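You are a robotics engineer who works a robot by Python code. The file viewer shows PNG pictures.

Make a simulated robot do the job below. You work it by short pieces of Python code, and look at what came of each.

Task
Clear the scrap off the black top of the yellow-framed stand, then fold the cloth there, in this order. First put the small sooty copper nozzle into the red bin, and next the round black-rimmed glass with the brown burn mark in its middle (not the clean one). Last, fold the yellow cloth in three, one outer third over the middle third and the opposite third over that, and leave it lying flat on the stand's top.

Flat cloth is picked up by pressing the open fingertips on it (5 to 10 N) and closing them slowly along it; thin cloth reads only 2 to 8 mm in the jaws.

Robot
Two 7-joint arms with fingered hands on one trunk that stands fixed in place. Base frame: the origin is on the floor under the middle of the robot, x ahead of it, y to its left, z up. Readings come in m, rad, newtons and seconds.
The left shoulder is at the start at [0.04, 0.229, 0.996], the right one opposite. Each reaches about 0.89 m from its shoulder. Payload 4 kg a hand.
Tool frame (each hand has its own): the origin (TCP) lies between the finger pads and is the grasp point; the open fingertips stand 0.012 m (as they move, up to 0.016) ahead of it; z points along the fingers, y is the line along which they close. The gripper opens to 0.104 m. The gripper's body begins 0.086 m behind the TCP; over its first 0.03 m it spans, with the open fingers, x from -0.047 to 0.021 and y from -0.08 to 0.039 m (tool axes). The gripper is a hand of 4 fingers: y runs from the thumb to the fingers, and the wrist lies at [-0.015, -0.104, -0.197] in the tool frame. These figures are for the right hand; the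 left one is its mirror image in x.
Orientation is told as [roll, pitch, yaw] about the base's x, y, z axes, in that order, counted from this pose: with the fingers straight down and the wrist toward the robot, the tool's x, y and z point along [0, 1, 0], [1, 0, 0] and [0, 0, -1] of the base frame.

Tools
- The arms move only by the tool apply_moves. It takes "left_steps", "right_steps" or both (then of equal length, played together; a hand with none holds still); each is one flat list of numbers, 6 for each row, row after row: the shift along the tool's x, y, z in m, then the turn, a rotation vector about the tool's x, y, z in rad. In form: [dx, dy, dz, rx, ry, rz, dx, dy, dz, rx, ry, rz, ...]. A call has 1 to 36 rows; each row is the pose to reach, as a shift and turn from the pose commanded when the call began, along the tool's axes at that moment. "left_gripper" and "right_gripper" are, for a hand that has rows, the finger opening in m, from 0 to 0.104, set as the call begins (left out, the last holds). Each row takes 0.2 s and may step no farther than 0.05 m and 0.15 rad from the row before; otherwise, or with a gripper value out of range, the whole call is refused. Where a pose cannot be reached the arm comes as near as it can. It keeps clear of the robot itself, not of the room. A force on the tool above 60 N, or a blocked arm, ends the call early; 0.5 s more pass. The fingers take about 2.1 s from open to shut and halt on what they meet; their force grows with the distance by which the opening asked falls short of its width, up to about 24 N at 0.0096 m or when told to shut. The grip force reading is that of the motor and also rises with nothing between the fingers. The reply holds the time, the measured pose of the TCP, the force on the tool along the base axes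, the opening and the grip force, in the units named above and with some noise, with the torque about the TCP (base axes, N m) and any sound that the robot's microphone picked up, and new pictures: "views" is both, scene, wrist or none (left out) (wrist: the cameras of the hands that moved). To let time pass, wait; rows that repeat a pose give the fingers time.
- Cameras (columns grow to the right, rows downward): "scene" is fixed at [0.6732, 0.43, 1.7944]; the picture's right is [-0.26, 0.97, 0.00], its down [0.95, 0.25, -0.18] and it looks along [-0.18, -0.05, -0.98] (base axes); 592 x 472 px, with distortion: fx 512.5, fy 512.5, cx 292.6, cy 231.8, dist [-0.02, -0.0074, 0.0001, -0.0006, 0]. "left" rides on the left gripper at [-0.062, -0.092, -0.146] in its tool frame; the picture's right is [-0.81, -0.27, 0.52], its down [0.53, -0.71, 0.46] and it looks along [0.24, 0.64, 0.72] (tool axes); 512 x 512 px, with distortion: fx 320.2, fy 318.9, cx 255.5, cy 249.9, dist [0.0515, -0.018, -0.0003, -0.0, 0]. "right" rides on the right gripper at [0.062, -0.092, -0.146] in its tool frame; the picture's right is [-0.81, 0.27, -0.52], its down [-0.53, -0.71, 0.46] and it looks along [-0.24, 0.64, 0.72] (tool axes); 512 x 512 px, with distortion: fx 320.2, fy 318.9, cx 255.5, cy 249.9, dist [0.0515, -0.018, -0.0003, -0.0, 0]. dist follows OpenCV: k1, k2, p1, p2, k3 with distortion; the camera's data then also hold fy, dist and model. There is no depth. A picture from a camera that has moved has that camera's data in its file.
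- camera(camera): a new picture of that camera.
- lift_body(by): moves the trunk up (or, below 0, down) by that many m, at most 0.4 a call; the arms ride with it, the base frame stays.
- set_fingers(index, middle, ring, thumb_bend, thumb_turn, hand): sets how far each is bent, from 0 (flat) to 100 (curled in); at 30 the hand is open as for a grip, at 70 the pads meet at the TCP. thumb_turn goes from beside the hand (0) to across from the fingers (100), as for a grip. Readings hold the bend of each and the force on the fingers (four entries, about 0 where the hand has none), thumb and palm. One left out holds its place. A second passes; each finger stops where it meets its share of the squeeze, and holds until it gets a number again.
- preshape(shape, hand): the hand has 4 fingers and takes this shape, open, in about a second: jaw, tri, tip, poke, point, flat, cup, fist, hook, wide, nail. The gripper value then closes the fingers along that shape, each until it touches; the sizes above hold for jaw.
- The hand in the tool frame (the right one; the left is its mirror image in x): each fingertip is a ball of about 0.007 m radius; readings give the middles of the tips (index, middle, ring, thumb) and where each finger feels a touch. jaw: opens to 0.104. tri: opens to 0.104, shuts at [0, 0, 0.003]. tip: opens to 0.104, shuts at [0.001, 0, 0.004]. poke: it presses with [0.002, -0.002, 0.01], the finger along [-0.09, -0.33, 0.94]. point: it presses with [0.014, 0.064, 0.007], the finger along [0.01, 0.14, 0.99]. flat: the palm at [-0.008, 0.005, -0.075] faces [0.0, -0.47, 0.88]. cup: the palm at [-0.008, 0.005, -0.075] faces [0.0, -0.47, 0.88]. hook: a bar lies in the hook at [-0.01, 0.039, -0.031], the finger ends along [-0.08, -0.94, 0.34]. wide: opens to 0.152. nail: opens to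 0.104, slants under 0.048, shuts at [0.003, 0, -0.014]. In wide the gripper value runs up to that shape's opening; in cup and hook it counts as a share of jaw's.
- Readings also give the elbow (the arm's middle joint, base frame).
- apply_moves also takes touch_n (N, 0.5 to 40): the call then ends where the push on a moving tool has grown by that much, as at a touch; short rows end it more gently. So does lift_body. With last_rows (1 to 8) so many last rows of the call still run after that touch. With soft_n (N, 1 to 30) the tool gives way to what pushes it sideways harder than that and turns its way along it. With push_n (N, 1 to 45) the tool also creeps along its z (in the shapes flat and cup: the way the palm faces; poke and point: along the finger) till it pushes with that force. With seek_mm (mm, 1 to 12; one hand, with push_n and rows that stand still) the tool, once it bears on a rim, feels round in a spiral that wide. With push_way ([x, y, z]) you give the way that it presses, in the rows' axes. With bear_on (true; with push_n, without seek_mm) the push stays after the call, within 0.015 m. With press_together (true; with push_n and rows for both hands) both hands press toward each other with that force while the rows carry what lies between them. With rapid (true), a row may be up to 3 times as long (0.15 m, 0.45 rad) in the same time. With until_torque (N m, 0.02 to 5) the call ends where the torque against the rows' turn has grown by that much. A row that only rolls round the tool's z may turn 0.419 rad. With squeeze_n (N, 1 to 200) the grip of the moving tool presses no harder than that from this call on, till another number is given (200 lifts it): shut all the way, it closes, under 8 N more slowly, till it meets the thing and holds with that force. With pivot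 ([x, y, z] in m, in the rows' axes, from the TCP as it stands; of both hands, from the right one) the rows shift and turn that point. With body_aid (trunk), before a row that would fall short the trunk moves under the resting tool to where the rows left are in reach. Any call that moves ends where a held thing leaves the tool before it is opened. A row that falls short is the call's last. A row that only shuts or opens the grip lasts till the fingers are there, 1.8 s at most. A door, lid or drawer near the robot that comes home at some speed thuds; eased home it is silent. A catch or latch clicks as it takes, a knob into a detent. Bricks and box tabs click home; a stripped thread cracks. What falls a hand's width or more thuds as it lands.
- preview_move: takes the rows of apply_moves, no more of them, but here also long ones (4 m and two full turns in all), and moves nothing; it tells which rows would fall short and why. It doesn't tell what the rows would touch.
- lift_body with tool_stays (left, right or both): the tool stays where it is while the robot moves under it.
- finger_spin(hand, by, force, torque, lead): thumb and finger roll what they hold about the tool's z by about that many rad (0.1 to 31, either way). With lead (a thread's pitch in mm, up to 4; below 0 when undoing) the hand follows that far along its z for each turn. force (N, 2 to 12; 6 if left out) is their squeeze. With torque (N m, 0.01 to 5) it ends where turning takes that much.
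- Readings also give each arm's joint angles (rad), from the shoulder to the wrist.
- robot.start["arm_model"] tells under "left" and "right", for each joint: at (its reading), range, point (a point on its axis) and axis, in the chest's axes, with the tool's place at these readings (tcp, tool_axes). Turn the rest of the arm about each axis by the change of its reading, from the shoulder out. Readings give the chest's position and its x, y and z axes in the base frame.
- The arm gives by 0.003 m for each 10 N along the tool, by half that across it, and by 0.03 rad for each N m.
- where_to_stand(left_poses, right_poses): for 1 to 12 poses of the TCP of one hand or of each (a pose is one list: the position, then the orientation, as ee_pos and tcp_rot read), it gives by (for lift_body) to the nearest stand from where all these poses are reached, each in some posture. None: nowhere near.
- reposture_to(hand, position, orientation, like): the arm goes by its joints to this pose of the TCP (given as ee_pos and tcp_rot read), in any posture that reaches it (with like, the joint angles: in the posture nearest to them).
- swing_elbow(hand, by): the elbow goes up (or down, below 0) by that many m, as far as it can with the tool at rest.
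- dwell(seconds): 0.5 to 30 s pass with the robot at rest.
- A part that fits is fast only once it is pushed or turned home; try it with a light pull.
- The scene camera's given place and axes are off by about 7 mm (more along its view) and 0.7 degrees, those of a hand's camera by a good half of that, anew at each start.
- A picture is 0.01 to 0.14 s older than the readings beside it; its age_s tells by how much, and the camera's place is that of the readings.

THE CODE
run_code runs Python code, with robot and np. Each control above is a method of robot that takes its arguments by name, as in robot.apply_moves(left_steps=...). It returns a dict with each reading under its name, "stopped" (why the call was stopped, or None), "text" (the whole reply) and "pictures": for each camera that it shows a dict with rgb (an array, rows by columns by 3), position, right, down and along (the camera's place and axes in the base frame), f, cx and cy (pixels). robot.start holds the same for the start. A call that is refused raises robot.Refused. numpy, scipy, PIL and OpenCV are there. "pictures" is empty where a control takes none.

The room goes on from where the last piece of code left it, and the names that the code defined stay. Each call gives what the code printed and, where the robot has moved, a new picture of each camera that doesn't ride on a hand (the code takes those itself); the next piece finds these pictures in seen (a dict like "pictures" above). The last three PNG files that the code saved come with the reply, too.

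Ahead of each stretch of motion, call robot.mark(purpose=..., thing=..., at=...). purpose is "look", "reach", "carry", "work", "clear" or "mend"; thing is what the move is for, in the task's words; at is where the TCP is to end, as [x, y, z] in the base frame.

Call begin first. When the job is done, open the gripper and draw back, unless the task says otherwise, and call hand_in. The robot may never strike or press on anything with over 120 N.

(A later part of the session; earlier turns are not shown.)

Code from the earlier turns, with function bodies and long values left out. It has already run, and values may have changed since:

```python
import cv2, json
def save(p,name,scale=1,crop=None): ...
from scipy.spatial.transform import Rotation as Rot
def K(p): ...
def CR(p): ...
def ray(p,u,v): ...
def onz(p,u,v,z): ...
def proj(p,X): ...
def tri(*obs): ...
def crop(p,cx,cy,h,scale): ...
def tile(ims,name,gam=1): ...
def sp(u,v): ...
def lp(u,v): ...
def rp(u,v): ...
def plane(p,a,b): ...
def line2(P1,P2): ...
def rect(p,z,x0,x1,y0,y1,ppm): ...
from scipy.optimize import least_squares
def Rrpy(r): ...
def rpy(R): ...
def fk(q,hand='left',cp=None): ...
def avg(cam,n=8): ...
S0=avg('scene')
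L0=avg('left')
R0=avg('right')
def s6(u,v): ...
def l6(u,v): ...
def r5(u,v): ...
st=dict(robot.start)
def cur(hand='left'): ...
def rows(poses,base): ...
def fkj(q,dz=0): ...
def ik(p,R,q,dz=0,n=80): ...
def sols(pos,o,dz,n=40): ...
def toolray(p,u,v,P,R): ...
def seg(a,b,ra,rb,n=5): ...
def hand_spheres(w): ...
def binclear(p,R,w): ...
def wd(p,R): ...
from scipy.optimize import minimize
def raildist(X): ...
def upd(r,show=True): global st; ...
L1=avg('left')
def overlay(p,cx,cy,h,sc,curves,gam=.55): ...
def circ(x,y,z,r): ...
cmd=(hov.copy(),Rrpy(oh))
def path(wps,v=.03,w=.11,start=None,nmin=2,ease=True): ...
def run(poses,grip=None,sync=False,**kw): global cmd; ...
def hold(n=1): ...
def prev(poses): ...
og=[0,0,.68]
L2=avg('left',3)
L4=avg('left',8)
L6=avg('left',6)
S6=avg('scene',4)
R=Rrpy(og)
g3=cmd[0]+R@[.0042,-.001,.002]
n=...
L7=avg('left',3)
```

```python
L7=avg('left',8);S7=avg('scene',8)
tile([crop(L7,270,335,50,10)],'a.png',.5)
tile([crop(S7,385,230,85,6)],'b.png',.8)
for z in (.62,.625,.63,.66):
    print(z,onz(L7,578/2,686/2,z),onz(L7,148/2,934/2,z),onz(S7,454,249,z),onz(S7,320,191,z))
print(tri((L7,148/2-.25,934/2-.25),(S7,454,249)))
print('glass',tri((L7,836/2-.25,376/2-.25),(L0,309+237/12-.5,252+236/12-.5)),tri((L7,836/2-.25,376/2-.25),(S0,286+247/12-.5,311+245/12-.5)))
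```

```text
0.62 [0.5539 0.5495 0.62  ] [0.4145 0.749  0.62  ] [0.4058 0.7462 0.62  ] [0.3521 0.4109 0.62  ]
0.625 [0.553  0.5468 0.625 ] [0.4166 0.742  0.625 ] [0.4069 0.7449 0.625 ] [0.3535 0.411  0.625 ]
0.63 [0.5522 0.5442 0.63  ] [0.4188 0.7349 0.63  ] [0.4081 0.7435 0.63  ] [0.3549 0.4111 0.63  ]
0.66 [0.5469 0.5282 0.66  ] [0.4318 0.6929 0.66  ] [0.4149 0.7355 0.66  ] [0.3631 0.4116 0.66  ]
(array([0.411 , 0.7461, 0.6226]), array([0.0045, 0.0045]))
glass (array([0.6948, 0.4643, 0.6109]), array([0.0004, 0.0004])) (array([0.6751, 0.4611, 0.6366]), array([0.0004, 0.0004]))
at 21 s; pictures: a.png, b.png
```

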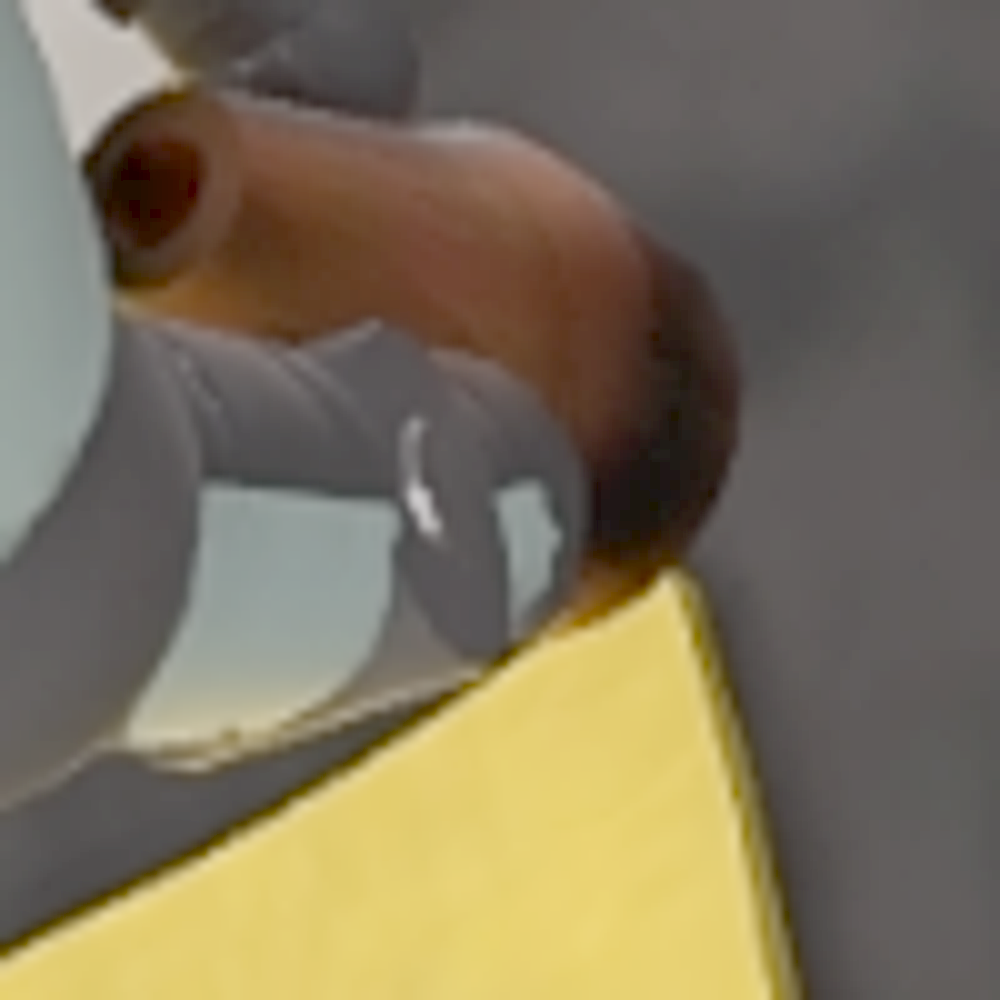

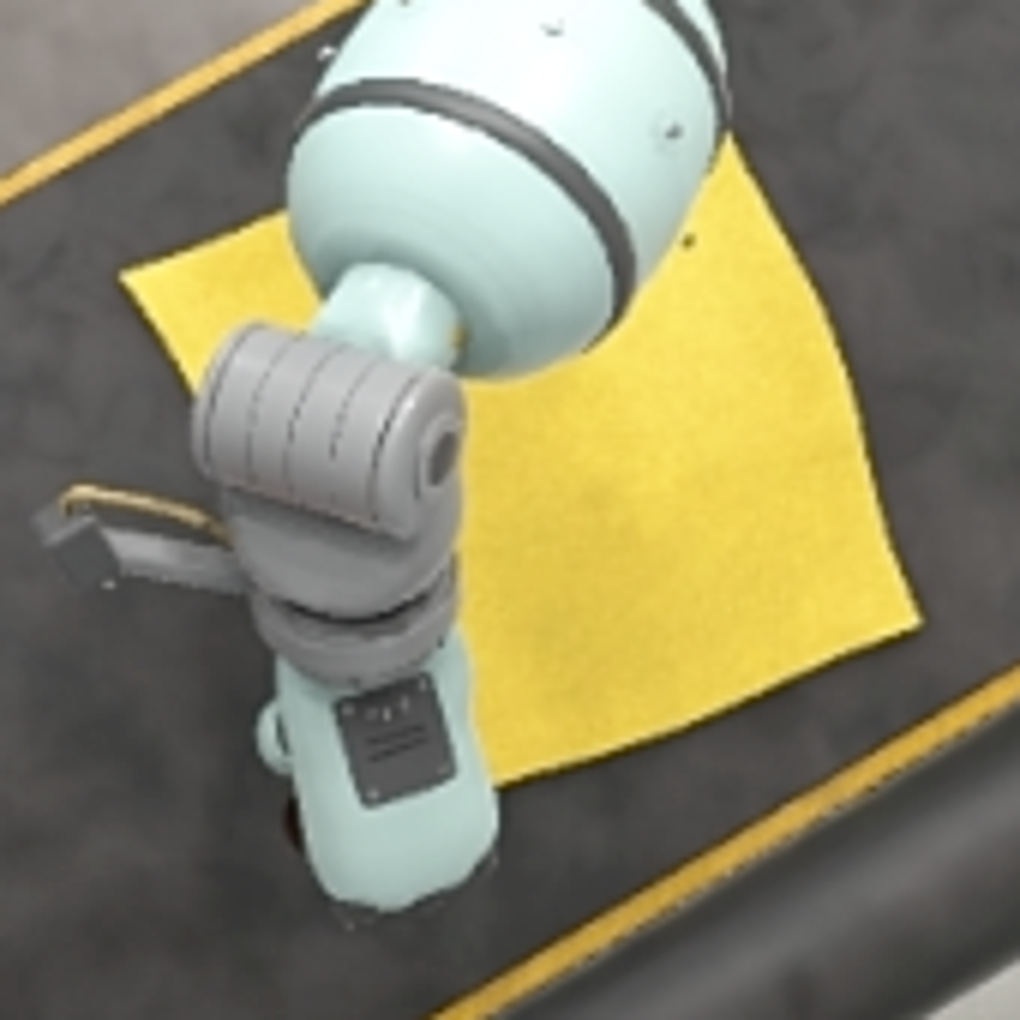

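```python
ps=path([([.67,.39,.805],[0,-.03,.22]),([.785,.268,.812],[0,-.10,-.15])],v=.035)
prev(ps+[(np.array([.80,.26,.75]),Rrpy([0,-.04,-.15])),(np.array([.80,.26,.68]),Rrpy([0,0,-.15]))])
print(min(binclear(p,R,.02) for p,R in ps[-5:]))
```

```text
every row is in reach

0.044386901214395175
at 21 s; pictures: scene
```

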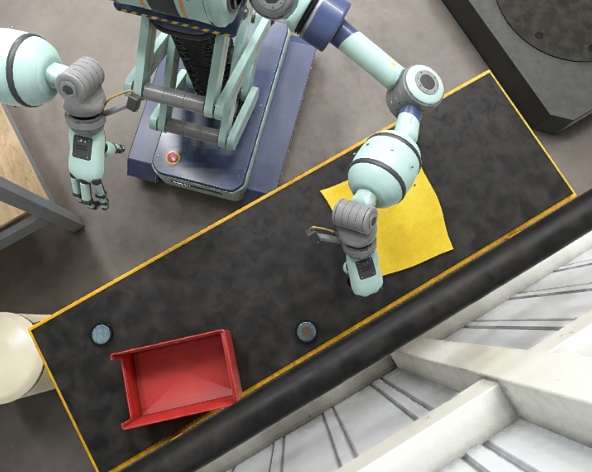

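```python
r=run(ps);print(st['left_elbow'],st['chest position'],st['chest axes'])
L8=avg('left',6);S8=avg('scene',8);save(L8,'a.png',2);save(S8,'b.png',2.5)
```

```text
t 24.8 stop None pos [0.7857, 0.2688, 0.8103] [-0.004, -0.098, -0.155] F [-0.6, 0.3, -0.3] w 0.0147 gf 9.5 [8.9, 0.0, 0.0, 0.0, 8.9, 0.0] q [1.438, 0.394, -0.698, 0.852, 0.824, -1.299, 0.061]
   left_touch [[0.0001, 0.0085, 0.0053], None, None, [0.0012, -0.0119, 0.0031]]
   left joints allow a turn about the tool's z of [0.349, -1.047]
[0.367, 0.3428, 0.8748] [0.0123, -0.0004, 0.8965] [[0.9999, 0.0, -0.0139], [0.0, 1.0, -0.0001], [0.0139, 0.0001, 0.9999]]
at 25 s; pictures: scene, a.png, b.png
```

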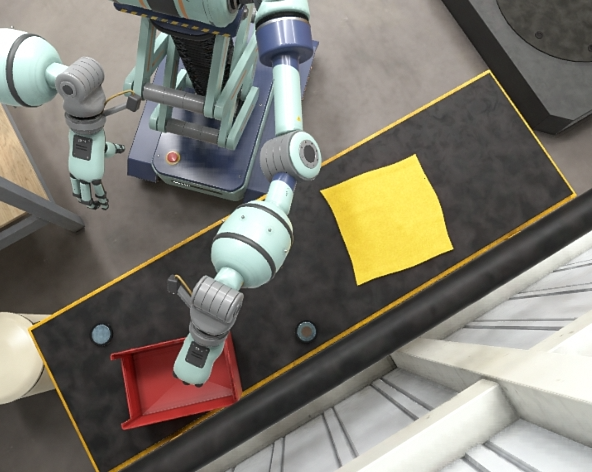

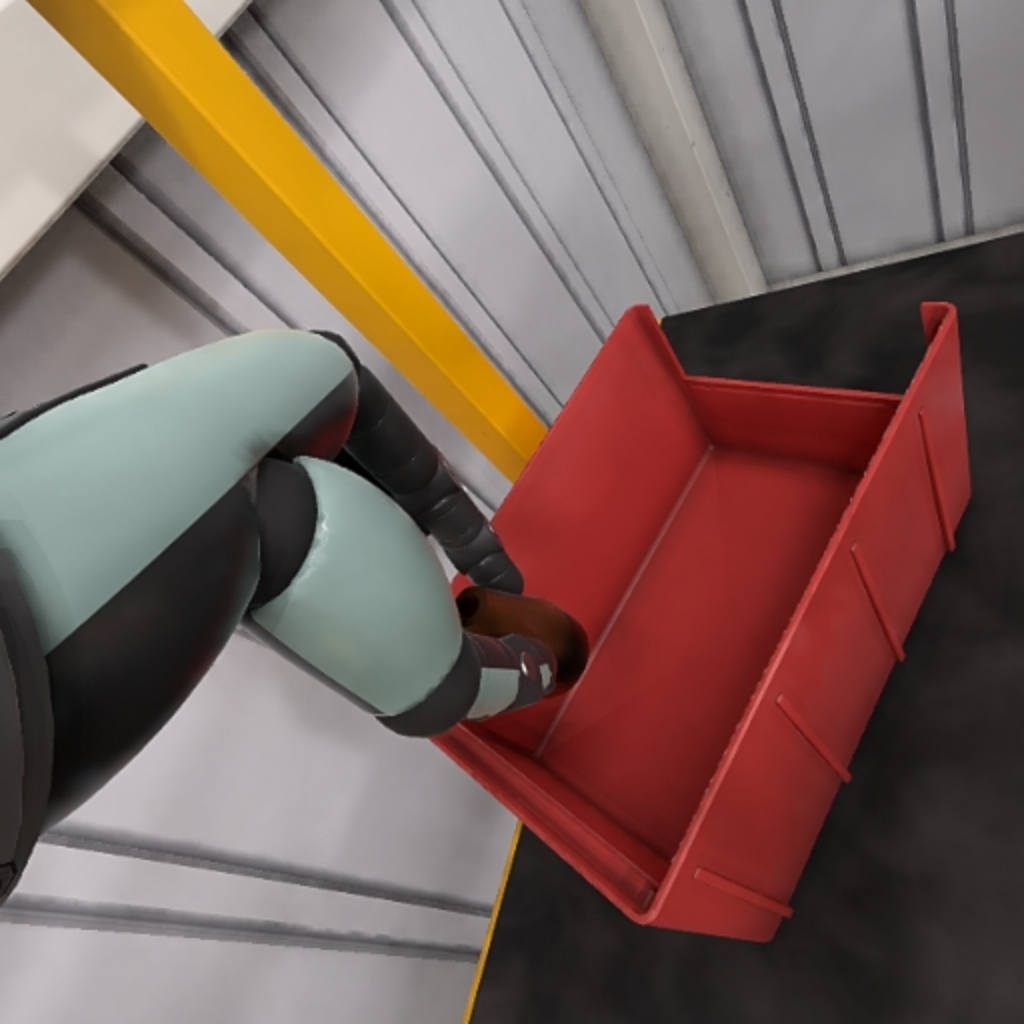

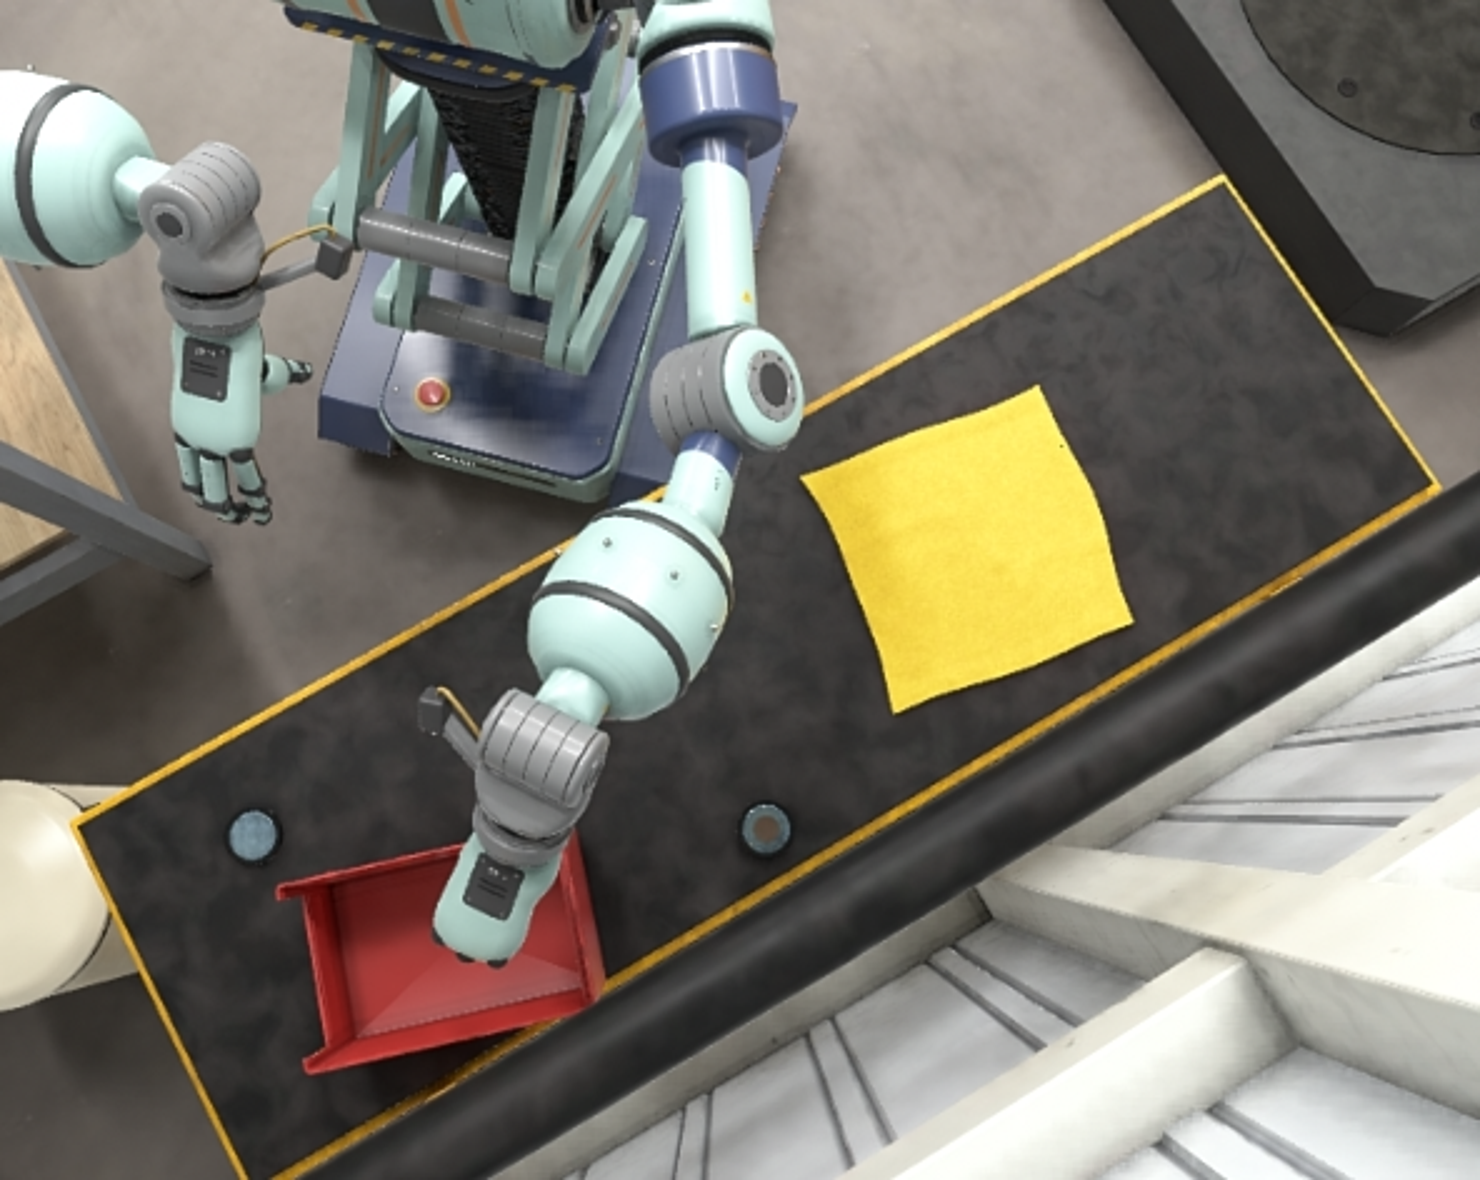

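```python
def h2(p,u,v): return (p,u/2-.5,v/2-.5)
def s25(p,u,v): return (p,u/2.5-.5,v/2.5-.5)
OBS=dict(
NL=[s6(740,148),l6(452,692),r5(80,390),h2(L8,645,923)],
NR=[s6(66,296),l6(906,55),r5(966,700),h2(L8,955,306)],
FR=[s6(140,748),l6(460,62),r5(940,395),h2(L8,636,307)],
FL=[s6(815,580),l6(66,595),r5(170,52)],
fFR=[s6(255,660),l6(535,340),h2(L8,711,446)],
bNL=[l6(535,912),r5(82,728),h2(L8,770,940)],
r1t=[l6(500,668),h2(L8,698,873),r5(164,468)],r1b=[l6(572,865),h2(L8,790,913),r5(145,738)],
r2t=[l6(615,513),h2(L8,780,700),r5(423,555)],r2b=[l6(672,722),h2(L8,847,779),r5(368,798)],
r3t=[l6(728,350),h2(L8,856,548),r5(643,630)],r3b=[l6(772,587),h2(L8,902,657),r5(565,848)],
r4t=[l6(840,198),h2(L8,923,413),r5(834,692)],r4b=[l6(875,448),h2(L8,952,548),r5(738,892)],
glass=[(S0,286+247/12-.5,311+245/12-.5),(L0,309+237/12-.5,252+236/12-.5),h2(L7,836,376),h2(L4,998,284)],
clean=[s25(S0,254,835),(R0,195+245/12-.5,202+245/12-.5),h2(L0,1008,200)],
noz=[(S0,353+258/12-.5,252+232/12-.5),(L0,291+165/12-.5,355+198/12-.5),h2(L1,603,671),h2(L2,470,599)],
c_fl=[s25(S0,1172,560),h2(L1,206,890)],c_nr=[s25(S0,815,460),h2(L0,949,918)],
d_fl=[s25(S8,1134,622),h2(L7,148,934)],d_fr=[s25(S8,894,713),h2(L7,578,686)])
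cam={id(p):c for c,ps_ in dict(s=[S0,S8],l=[L0,L1,L2,L4,L7,L8],r=[R0]).items() for p in ps_}
LP=[L0,L1,L2,L4,L7,L8]
def corr(p,e):
    C=CR(p);q=dict(p);q['position']=np.array(p['position'])+C@e[:3];C=C@Rot.from_rotvec(e[3:6]).as_matrix()
    q['right'],q['down'],q['along']=C.T;return q
names=list(OBS);X0=np.array([tri(*OBS[n])[0] for n in names])
P0_,R0_=np.array(robot.start['left_ee_pos']),Rrpy(robot.start['left_tcp_rot'])
tips0=P0_+np.array(robot.start['left_fingertips'])@R0_.T
Pr,Rr=np.array(robot.start['right_ee_pos']),Rrpy(robot.start['right_tcp_rot']);tipsr=Pr+np.array(robot.start['right_fingertips'])@Rr.T
fixed=[(h2(L0,478,470),tips0[0],1.5),(h2(L0,440,495),tips0[1],1.5),((S0,320+135/6-.5,20+1135/6-.5),tips0[0],1.5),((S0,320+272/6-.5,20+1178/6-.5),tips0[2],1.5),((S0,20+385/6-.5,10+1100/6-.5),tipsr[0],1.5),((S0,20+500/6-.5,10+715/6-.5),tipsr[3],1.5)]
def unpack(x):
    E=dict(s=x[0:6],l=x[6:12],r=x[12:18]);A={id(p):x[18+6*i:24+6*i] for i,p in enumerate(LP)};return E,A,x[18+6*len(LP):].reshape(-1,3)
def res(x):
    E,A,X=unpack(x);out=[];pc={}
    for p in LP+[S0,S8,R0]: pc[id(p)]=corr(p,E[cam[id(p)]]+A.get(id(p),0))
    for n,Xi in zip(names,X):
        for p,u,v in OBS[n]: out+=list((proj(pc[id(p)],Xi)[0]-[u,v])/.7)
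    for (p,u,v),Xi,s in fixed: out+=list((proj(corr(p,E[cam[id(p)]]),Xi)[0]-[u,v])/s)
    out+=list(E['s']/[.004,.004,.007,.007,.007,.007])+list(E['l']/[.0025,.0025,.003,.004,.004,.004])+list(E['r']/[.003,.003,.003,.005,.005,.005])
    for a in A.values(): out+=list(a/[.0006,.0006,.0006,.002,.002,.002])
    zt=[X[names.index(n)][2] for n in ('c_fl','c_nr','d_fl','d_fr')];out+=list((np.array(zt)-np.mean(zt))/.001)
    out.append((X[names.index('glass')][2]-X[names.index('clean')][2])/.001)
    return np.array(out)
sol=least_squares(res,np.r_[np.zeros(18+6*len(LP)),X0.ravel()],loss='soft_l1',x_scale=.003)
E,A,X=unpack(sol.x);print(np.sqrt(np.mean(sol.fun**2)));print(E)
PT=dict(zip(names,X))
for n in names: print(n,PT[n])
```

```text
0.5132671840098613
{'s': array([-0.0018, -0.0016, -0.0077, -0.0046, -0.0013,  0.0038]), 'l': array([ 0.0022,  0.0011, -0.004 , -0.0013,  0.0012,  0.0014]), 'r': array([-0.0021,  0.0012,  0.006 , -0.0079,  0.0002, -0.0026])}
NL [0.7202 0.2922 0.7461]
NR [0.8261 0.0866 0.7456]
FR [0.9573 0.1524 0.7431]
FL [0.8484 0.3572 0.7456]
fFR [0.9494 0.1554 0.6254]
bNL [0.724  0.2895 0.6227]
r1t [0.7263 0.2749 0.7339]
r1b [0.7259 0.2743 0.632 ]
r2t [0.7534 0.2236 0.7326]
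r2b [0.7532 0.2229 0.6304]
r3t [0.7795 0.1715 0.7333]
r3b [0.7808 0.1704 0.6285]
r4t [0.8062 0.1203 0.7333]
r4b [0.8077 0.1182 0.6279]
glass [0.6815 0.4594 0.626 ]
clean [0.8068 0.0138 0.626 ]
noz [0.5149 0.5728 0.6643]
c_fl [0.3445 0.7658 0.6241]
c_nr [0.3362 0.4176 0.6239]
d_fl [0.4126 0.7431 0.624 ]
d_fr [0.551  0.5453 0.6239]
at 25 s; pictures: none, as the robot has not moved
```

```python
NL=PT['NL'][:2];e1=PT['NR'][:2]-NL;e1/=np.linalg.norm(e1);e2=np.array([-e1[1],e1[0]]);ZR=.746;BW=.143
def fixS(p): return corr(p,E['s'])
def fixL(p): return corr(p,E['l'])
for x in (.80,.805,.81,.815,.82):
    print(x,round(wd(np.array([x,.26,.66]),Rrpy([0,0,-.1])),4),end=' ');prev([(np.array([.795,.26,.74]),Rrpy([0,-.04,-.1])),(np.array([x,.26,.66]),Rrpy([0,0,-.1]))])
def best_pose(w,z,s1,lim=.655,tilt=.01):
    best=None
    for y0 in (-.5,0,.4):
        x0=np.array([.06,0,-.05,y0])
        def mk(x): return np.r_[NL+e1*s1+e2*x[0],z],Rrpy(x[1:])
        def f(x):
            p,R=mk(x);return -binclear(p,R,w)+5*max(0,wd(p,R)-lim)+tilt*(x[1]**2+x[2]**2)
        r=minimize(f,x0,method='Nelder-Mead',options=dict(maxfev=500,initial_simplex=x0+np.vstack([np.zeros(4),np.diag([.01,.1,.1,.2])])))
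        if best is None or r.fun<best.fun:best=r
    p,R=mk(best.x);return p,best.x,binclear(p,R,w)
for w,z in ((.035,.657),(.035,.675),(.07,.645),(.07,.66)):
    for s1 in (.045,.06,.08,.10,.12):
        print(w,z,s1,*best_pose(w,z,s1))
```

```text
0.8 0.6486 every row is in reach

0.805 0.6535 every row is in reach

0.81 0.6585 left hand would fall short: row 2 (row 2: the arm is stretched; short by 0.02 m and 0.017 rad; no clear posture reaches the last pose from here; it does with the tool turned by [0.332, -0.401, 0.0] rad about the base axes; with body_aid the robot looks for a place from which the rows are in reach)

0.815 0.6635 left hand would fall short: row 2 (row 2: the arm is stretched; short by 0.031 m and 0.017 rad; no clear posture reaches the last pose from here; it does with the tool turned by [0.332, -0.401, 0.0] rad about the base axes; with body_aid the robot looks for a place from which the rows are in reach)

0.82 0.6685 left hand would fall short: row 2 (row 2: the arm is stretched; short by 0.04 m and 0.017 rad; no clear posture reaches the last pose from here; it does with the tool turned by [0.332, -0.401, 0.0] rad about the base axes; with body_aid the robot looks for a place from which the rows are in reach)

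0.035 0.657 0.045 [0.8024 0.2838 0.657 ] [0.0692 0.2278 0.0382 0.0167] 0.012720194089490374
0.035 0.657 0.06 [0.8067 0.2692 0.657 ] [0.0664 0.1176 0.0162 0.0187] 0.01440803716163094
0.035 0.657 0.08 [0.8151 0.2511 0.657 ] [ 0.0656 -0.0499 -0.0105  0.2592] 0.016423795271288687
0.035 0.657 0.1 [0.8169 0.2295 0.657 ] [ 0.0572 -0.1862  0.0221  0.3158] 0.014501801397588528
0.035 0.657 0.12 [0.8286 0.213  0.657 ] [ 0.0601 -0.2051 -0.039   0.3115] 0.010364041158396129
0.035 0.675 0.045 [0.7915 0.2782 0.675 ] [ 0.0569  0.1425  0.0462 -0.0378] 0.016536662134122852
0.035 0.675 0.06 [0.8042 0.2679 0.675 ] [ 0.0636  0.1308 -0.0169  0.2498] 0.022039466649267953
0.035 0.675 0.08 [0.8169 0.252  0.675 ] [ 0.0676 -0.009  -0.0573  0.4793] 0.025010944318021804
0.035 0.675 0.1 [0.8241 0.2332 0.675 ] [ 0.0653 -0.157  -0.0189  0.4416] 0.024482020835660784
0.035 0.675 0.12 [0.8327 0.2151 0.675 ] [ 0.0647 -0.1503 -0.0735  0.3287] 0.022753600464797838
0.07 0.645 0.045 [0.8006 0.283  0.645 ] [ 0.0673  0.2255  0.0539 -0.0774] 0.0056290577699603245
0.07 0.645 0.06 [0.8067 0.2692 0.645 ] [ 0.0664  0.0782 -0.0098  0.3027] 0.008100908515343584
0.07 0.645 0.08 [0.8121 0.2495 0.645 ] [ 0.0622 -0.0809  0.004   0.4417] 0.008194881467951285
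0.07 0.645 0.1 [0.819  0.2306 0.645 ] [ 0.0596 -0.1488 -0.0043  0.3812] 0.005665838769676702
0.07 0.645 0.12 [0.8254 0.2113 0.645 ] [ 0.0565 -0.2238 -0.0117  0.3952] 0.0019091114060111845
0.07 0.66 0.045 [0.7956 0.2804 0.66  ] [0.0616 0.1968 0.036  0.0583] 0.011369808524377948
0.07 0.66 0.06 [0.7986 0.265  0.66  ] [ 0.0572  0.0872  0.0361 -0.2616] 0.014256383511027985
0.07 0.66 0.08 [0.8175 0.2523 0.66  ] [ 0.0682 -0.0493 -0.0428  0.4779] 0.014226532227051331
0.07 0.66 0.1 [0.8267 0.2345 0.66  ] [ 0.0682 -0.1942 -0.0229  0.4803] 0.013494033459916104
0.07 0.66 0.12 [0.834  0.2158 0.66  ] [ 0.0662 -0.1665 -0.0817  0.3358] 0.011913189149579877
at 25 s; pictures: scene
```

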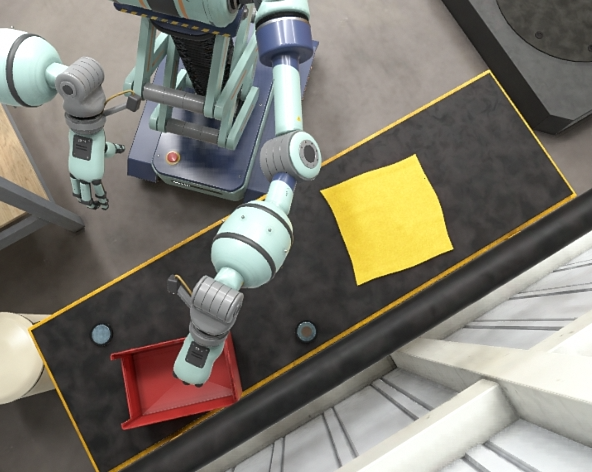

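```python
pN,x,c=best_pose(.03,.658,.112,lim=.649,tilt=.03);oN=list(x[1:]);print(pN,oN,c)
wp=[([.808,.235,.755],[-.10,-.11,.15]),(pN+[0.002,0,.025],[oN[0],oN[1]-.02,oN[2]])]
ps=path(wp,v=.025)
for p,R in ps+[(pN,Rrpy(oN))]: print(p,round(binclear(p,R,.03),4),round(wd(p,R),4))
prev(ps+[(pN,Rrpy(oN))])
```

```text
[0.8239 0.2196 0.658 ] [np.float64(-0.22166006872472244), np.float64(-0.04542425166422699), np.float64(0.28956936301207636)] 0.010038631008234346
[0.7893 0.261  0.8031] 0.0495 0.6242
[0.7968 0.2495 0.786 ] 0.0348 0.6245
[0.8037 0.24   0.768 ] 0.023 0.6264
[0.8099 0.2331 0.749 ] 0.0191 0.6291
[0.8156 0.2273 0.7288] 0.0177 0.6333
[0.8208 0.2227 0.7076] 0.0171 0.6388
[0.8244 0.2203 0.691 ] 0.0197 0.6436
[0.8259 0.2196 0.683 ] 0.021 0.646
[0.8239 0.2196 0.658 ] 0.01 0.649
every row is in reach
at 25 s; pictures: scene
```

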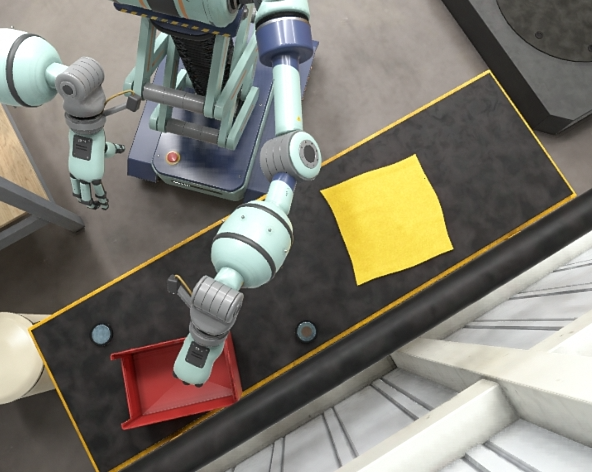

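```python
robot.mark(purpose='carry',thing='small sooty copper nozzle',at=pN.tolist())
r=run(ps)
if not r['stopped'] and np.linalg.norm(np.array(st['left_ee_pos'])-ps[-1][0])<.005 and np.linalg.norm(st['left_ft_force'])<2:
    r=run(path([(pN,oN)],v=.006,ease=False),touch_n=2.5)
L9=avg('left',3);save(L9,'a.png',2)
```

```text
t 26.9 stop None pos [0.826, 0.2197, 0.6838] [-0.22, -0.062, 0.289] F [-0.1, -0.2, -0.4] w 0.0147 gf 9.6 [8.6, 0.0, 0.0, 0.1, 8.6, 0.0] q [1.316, 0.215, -0.709, 0.616, 0.576, -1.044, 0.586]
   left_touch [[0.002, 0.0068, 0.0046], None, None, [0.0011, -0.0119, 0.0037]]
   left joints allow a turn about the tool's z of [0.349, -0.175]
t 28.4 stop None pos [0.825, 0.2194, 0.6568] [-0.222, -0.038, 0.29] F [-0.4, 0.4, -1.5] w 0.0147 gf 10.4 [8.6, 0.0, 0.0, 0.0, 8.7, 0.0] q [1.3, 0.197, -0.7, 0.559, 0.585, -1.005, 0.564]
   left_touch [[0.0011, 0.007, 0.0053], None, None, [0.001, -0.0123, 0.0038]]
   left joints allow a turn about the tool's z of [0.175, 0.0]
at 28 s; pictures: scene, a.png
```

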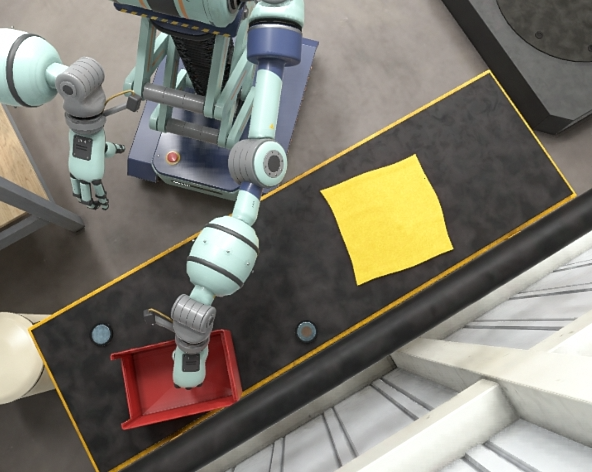

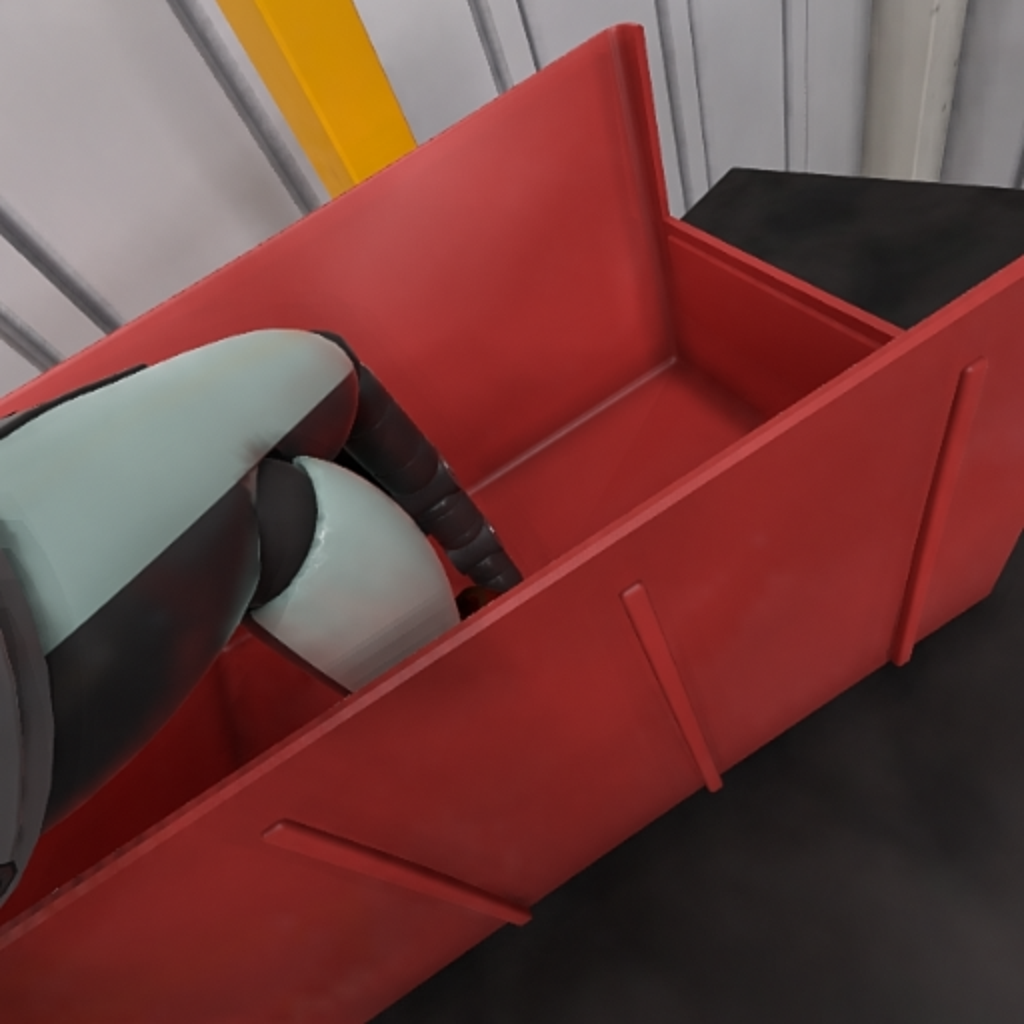

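```python
gx,gy,gz=PT['glass']
cv=[(circ(gx,gy,gz,.0225),(0,255,0)),(circ(gx,gy,gz+.001,.027),(0,255,255)),(circ(gx,gy,.620,.027),(255,0,255))]
tile([overlay(corr(L7,E['l']+A[id(L7)]),419,189,44,9,cv,.4),overlay(corr(L2,E['l']+A[id(L2)]),484,88,44,9,cv,.4)],'a.png')
```

```text
at 28 s; pictures: a.png
```

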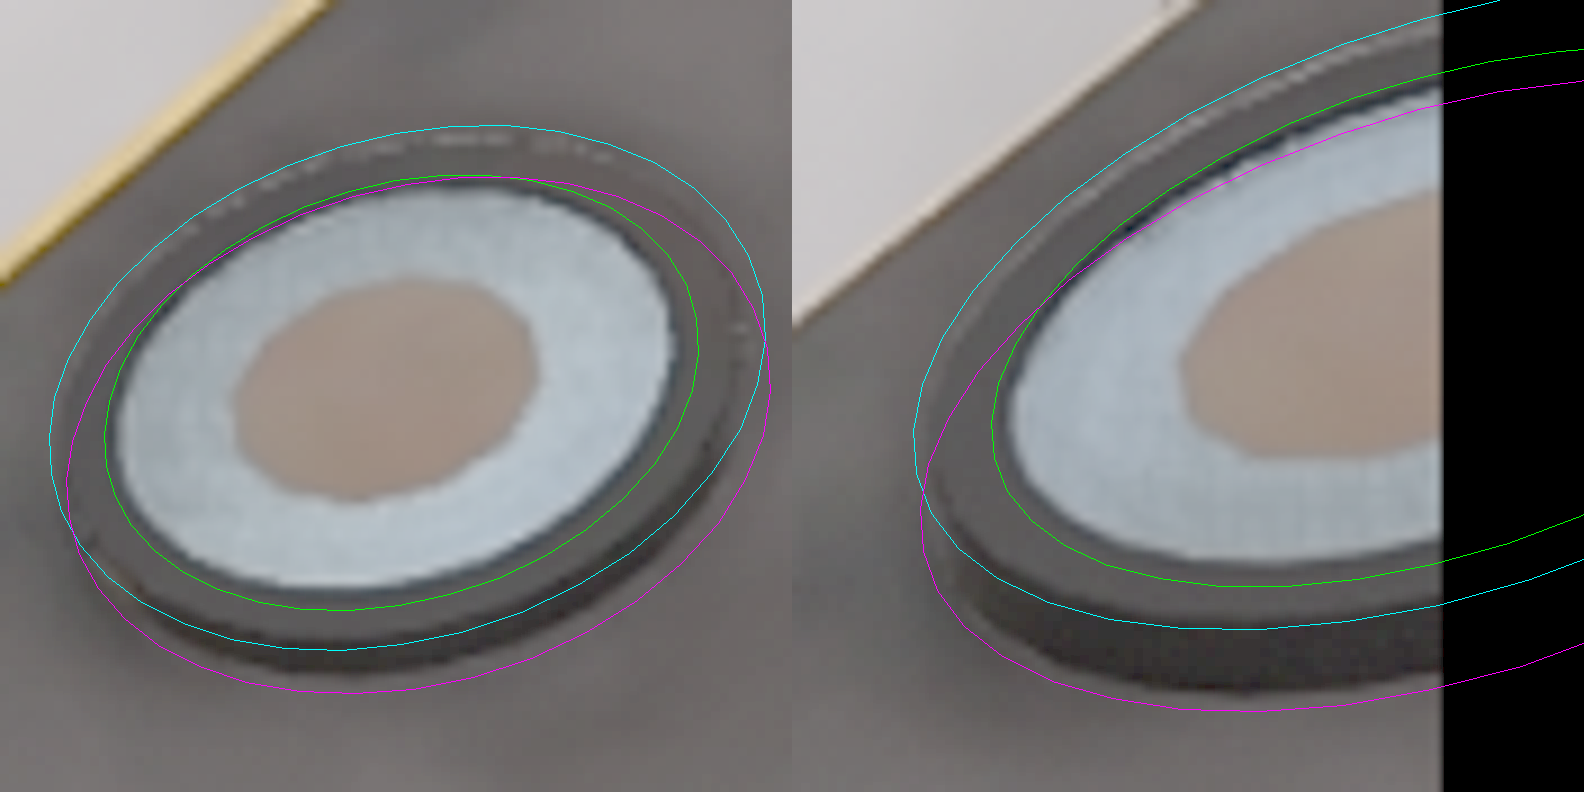

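```python
robot.mark(purpose='clear',thing='small sooty copper nozzle',at=[.785,.262,.79])
run(hold(1),grip=.04)
gh=np.array([gx-.002,gy,.70]);ogl=[0,0,-.25]
wp=[(pN+[0.002,0,.035],[oN[0],oN[1]-.02,oN[2]]),([.808,.235,.755],[-.10,-.11,.15]),([.778,.28,.798],[-.03,-.08,0]),([.71,.385,.79],[0,-.02,-.18]),(gh,ogl)]
ps=path(wp,v=.034)
print([round(binclear(p,R,.04),3) for p,R in ps]);prev(ps)
assert min(binclear(p,R,.04) for p,R in ps)>.01
robot.mark(purpose='reach',thing='round black-rimmed glass with the brown burn mark',at=[float(gx),float(gy),.631])
run(ps)
r=upd(robot.preshape(shape='tri',hand='left'))
L10=avg('left',5);S10=avg('scene',4);save(L10,'a.png',2);save(S10,'b.png',5,(100,305,260,445))
```

```text
t 30.0 stop None pos [0.8249, 0.2193, 0.6572] [-0.222, -0.038, 0.29] F [0.1, 0.8, -0.2] w 0.0388 gf 0.0 [0.1, 0.1, 0.0, 0.1, 0.0, 0.1] q [1.3, 0.197, -0.7, 0.559, 0.585, -1.005, 0.564]
   left_mean force [0.02, -0.01, -0.42]
   right_mean force [-0.02, 0.1, 0.23]
   left joints allow a turn about the tool's z of [0.175, 0.0]
[np.float64(0.019), np.float64(0.018), np.float64(0.016), np.float64(0.018), np.float64(0.037), np.float64(0.039), np.float64(0.041), np.float64(0.043), np.float64(0.06), np.float64(0.078), np.float64(0.094), np.float64(0.105), np.float64(0.116), np.float64(0.122)]
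every row is in reach

t 33.6 stop None pos [0.682, 0.4606, 0.6999] [-0.001, -0.004, -0.245] F [0.7, 0.1, -0.1] w 0.0388 gf 0.0 [0.0, 0.1, 0.0, 0.1, 0.0, 0.1] q [1.107, 0.829, -0.578, 1.087, 1.129, -1.3, -0.255]
   left joints allow a turn about the tool's z of [0.524, -1.92]
t 34.5 stop None pos [0.6805, 0.4601, 0.6998] [-0.001, -0.004, -0.247] F [0.2, 0.6, 0.2] w 0.0979 gf 0.1 [0.1, 0.0, 0.0, 0.0, 0.1, 0.0] q [1.105, 0.829, -0.578, 1.089, 1.129, -1.299, -0.255]
at 35 s; pictures: scene, a.png, b.png
```

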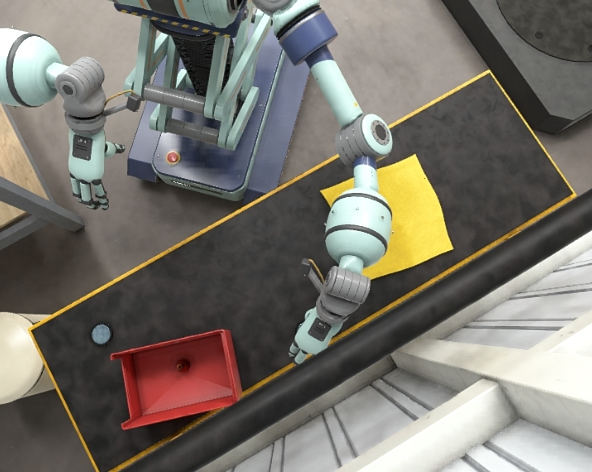

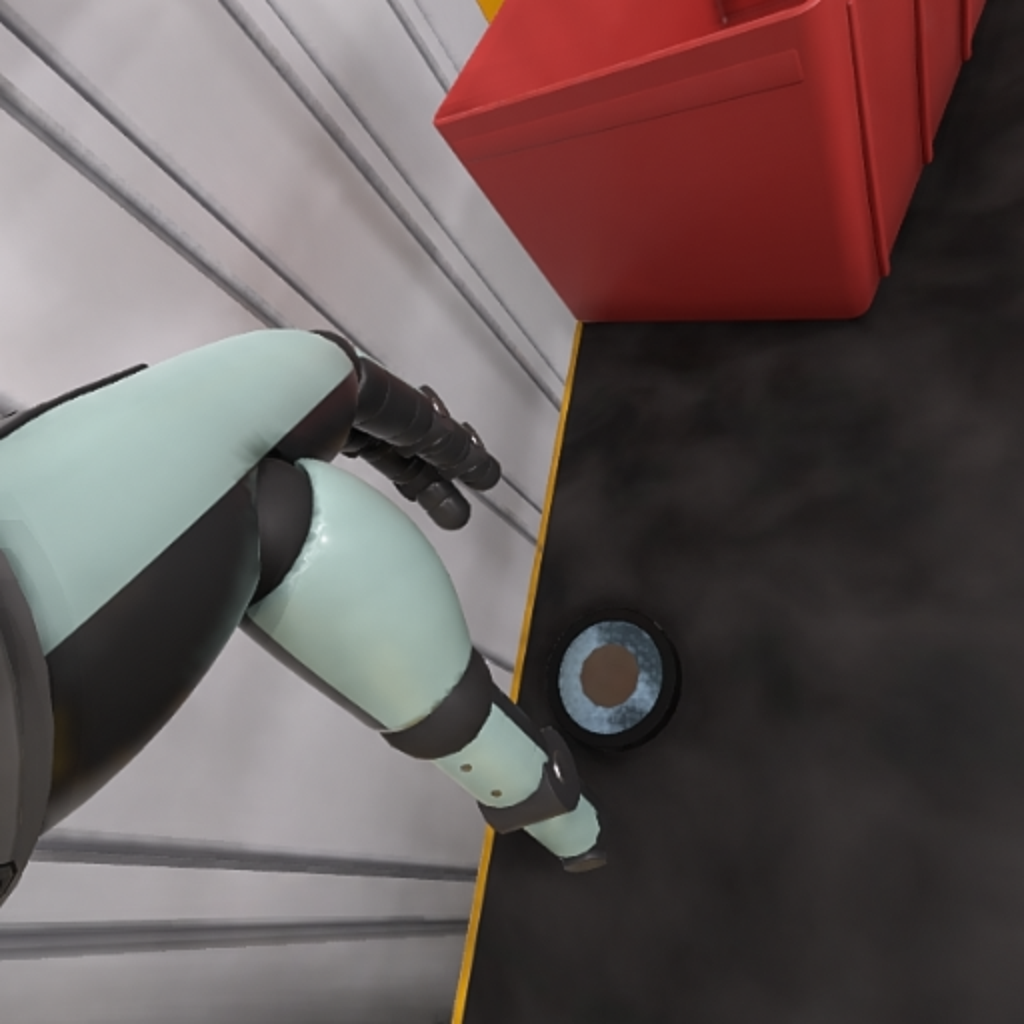

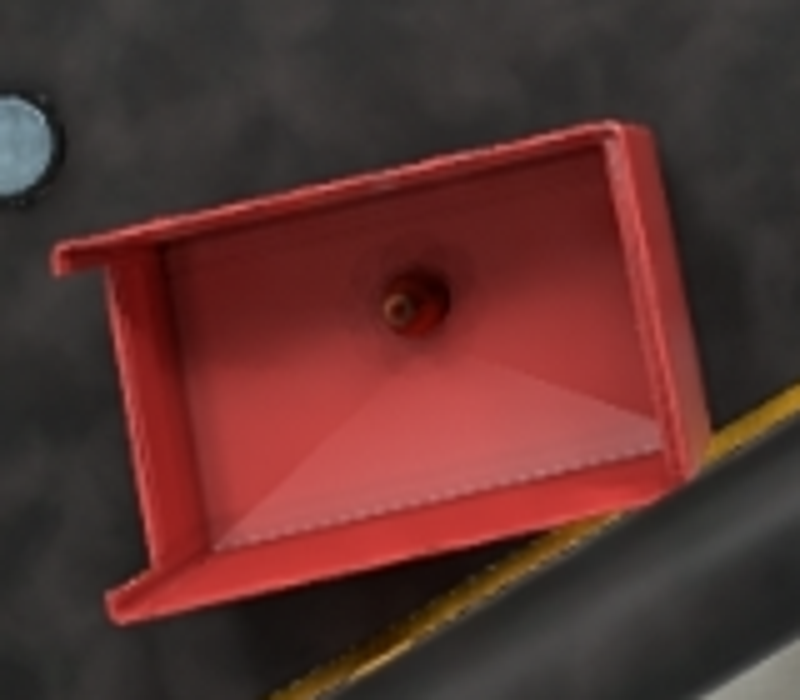

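```python
Lc=fixL(L10)
G=onz(Lc,610/2-.5,675/2-.5,.626);print(G,tri((Lc,610/2-.5,675/2-.5),(fixL(L7),836/2-.5,376/2-.5)),tri((Lc,610/2-.5,675/2-.5),(fixS(S0),286+247/12-.5,311+245/12-.5)))
for u,v in [(580,325),(517,700),(462,1020)]:
    p=onz(Lc,u/2,v/2,.62);print(p,(p[0]+p[1])*.7071)
print('nozzle in bin',onz(fixS(S10),100+398/5-.5,305+310/5-.5,.667))
```

```text
[0.683  0.4609 0.626 ] (array([0.6845, 0.4602, 0.6227]), array([0.0013, 0.0013])) (array([0.6811, 0.4597, 0.6301]), array([0.0005, 0.0005]))
[0.8469 0.3582 0.62  ] 0.8521844993355623
[0.7047 0.4986 0.62  ] 0.8508597979956483
[0.6319 0.5716 0.62  ] 0.8509596452177528
nozzle in bin [0.8241 0.2128 0.667 ]
at 35 s; pictures: none, as the robot has not moved
```

```python
G=np.array([.6828,.4605,.631])
robot.mark(purpose='reach',thing='round black-rimmed glass with the brown burn mark',at=G.tolist())
run(path([(G+[0,0,.012],ogl)],v=.018),grip=.068)
r=run([(G+[0,0,.012-.003*k],Rrpy(ogl)) for k in range(1,8)],touch_n=2)
print(st['left_fingertips'])
L11=avg('left',3);tile([crop(L11,255,310,110,4)],'a.png',.5)
```

```text
t 36.0 stop None pos [0.682, 0.4604, 0.6404] [-0.002, 0.0, -0.248] F [-0.6, -0.3, 0.0] w 0.0666 gf 0.0 [0.0, 0.1, 0.0, 0.0, 0.0, 0.0] q [1.005, 0.81, -0.571, 1.061, 1.124, -1.196, -0.288]
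   left joints allow a turn about the tool's z of [0.524, -1.92]
t 37.7 stop stopped in row 6 (left hand): the force on the tool changed by as much as was asked; the commanded pose now lies on the row's line, as far along as the tool got pos [0.6829, 0.4602, 0.6317] [-0.002, -0.002, -0.248] F [0.3, -0.4, 1.7] w 0.0665 gf 0.1 [0.0, 1.6, 0.1, 0.0, 0.0, 0.1] q [0.993, 0.803, -0.569, 1.051, 1.121, -1.178, -0.297]
   left_touch [None, [0.0118, 0.0416, 0.0119], None, None]
   left joints allow a turn about the tool's z of [0.524, -1.92]
   stopped in row 6 (left hand) the force on the tool changed by as much as was asked; the commanded pose now lies on the row's line, as far along as the tool got
[[-0.0087, 0.0413, 0.0032], [0.0088, 0.0401, 0.005], [0.025, -0.0069, -0.0549], [-0.0001, -0.042, 0.0027]]
at 38 s; pictures: scene, a.png
```

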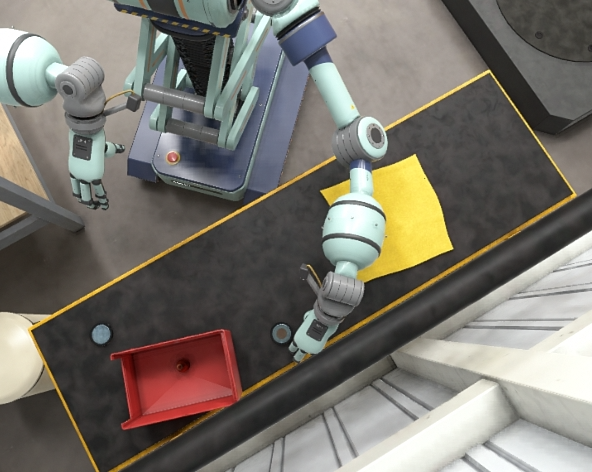

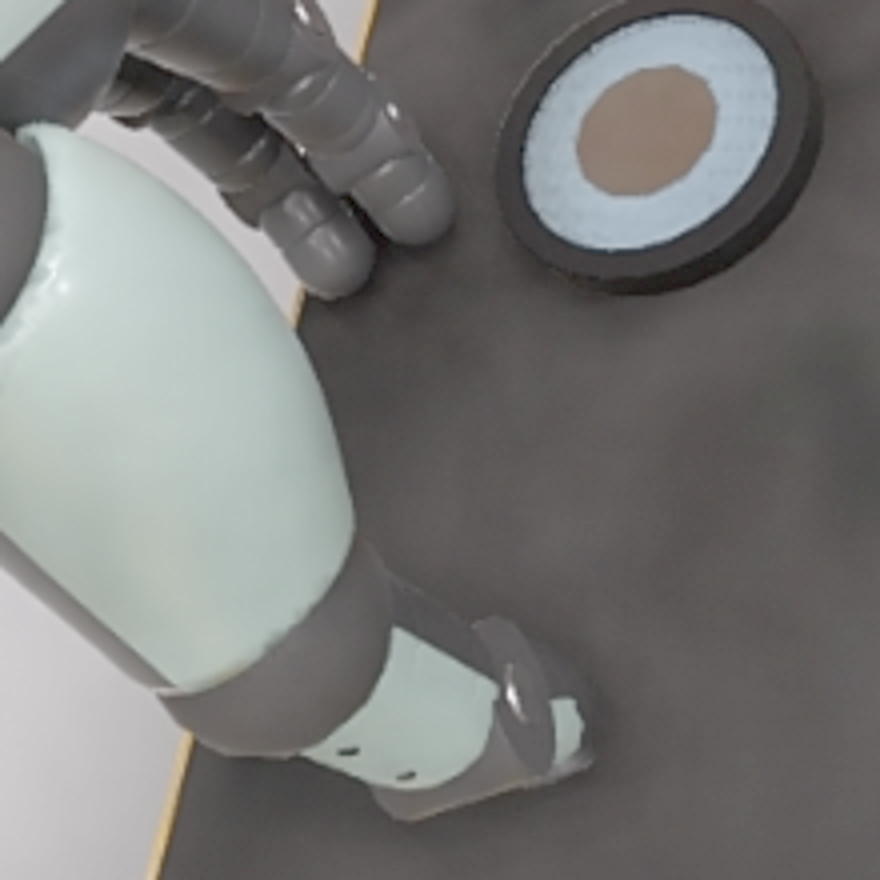

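```python
L11=avg('left',4);S11=avg('scene',6);Lc=fixL(L11)
def brown(p,cx,cy,h=25):
    im=np.asarray(p['rgb']).astype(float)[cy-h:cy+h,cx-h:cx+h]
    m=((im[...,0]-im[...,2])>14)&(im[...,0]>55)&((im[...,0]-im[...,2])<70)
    n,lab,stt,cen=cv2.connectedComponentsWithStats(m.astype(np.uint8));k=1+np.argmax(stt[1:,4]);return cen[k]+[cx-h,cy-h],stt[k,4]
c,a=brown(L11,307,233);print(c,a);G2=onz(Lc,*c,.626);print(G2,onz(fixS(S11),281,333,.626))
tile([crop(S11,275,345,50,8)],'a.png',.7);save(L11,'b.png',2)
print('bin coords',(G2[:2]-NL)@e1,(G2[:2]-NL)@e2,'b',(G2[0]+G2[1])*.7071)
for yaw in (-.25,0,.2,.45):
    print(yaw,binclear(np.r_[G2[:2],.632],Rrpy([0,0,yaw]),.068),wd(np.r_[G2[:2],.632],Rrpy([0,0,yaw])))
```

```text
[306.2013 232.3662] 770
[0.7003 0.4066 0.626 ] [0.7002 0.4058 0.626 ]
bin coords -0.11088428580710857 0.03470592566541954 b 0.782685553229746
-0.25 0.06059162674412994 0.5952072227758017
0 0.0691031818249857 0.5799638522725974
0.2 0.0772751859943576 0.5725207438548212
0.45 0.06722933023945066 0.5699197759703571
at 38 s; pictures: a.png, b.png
```

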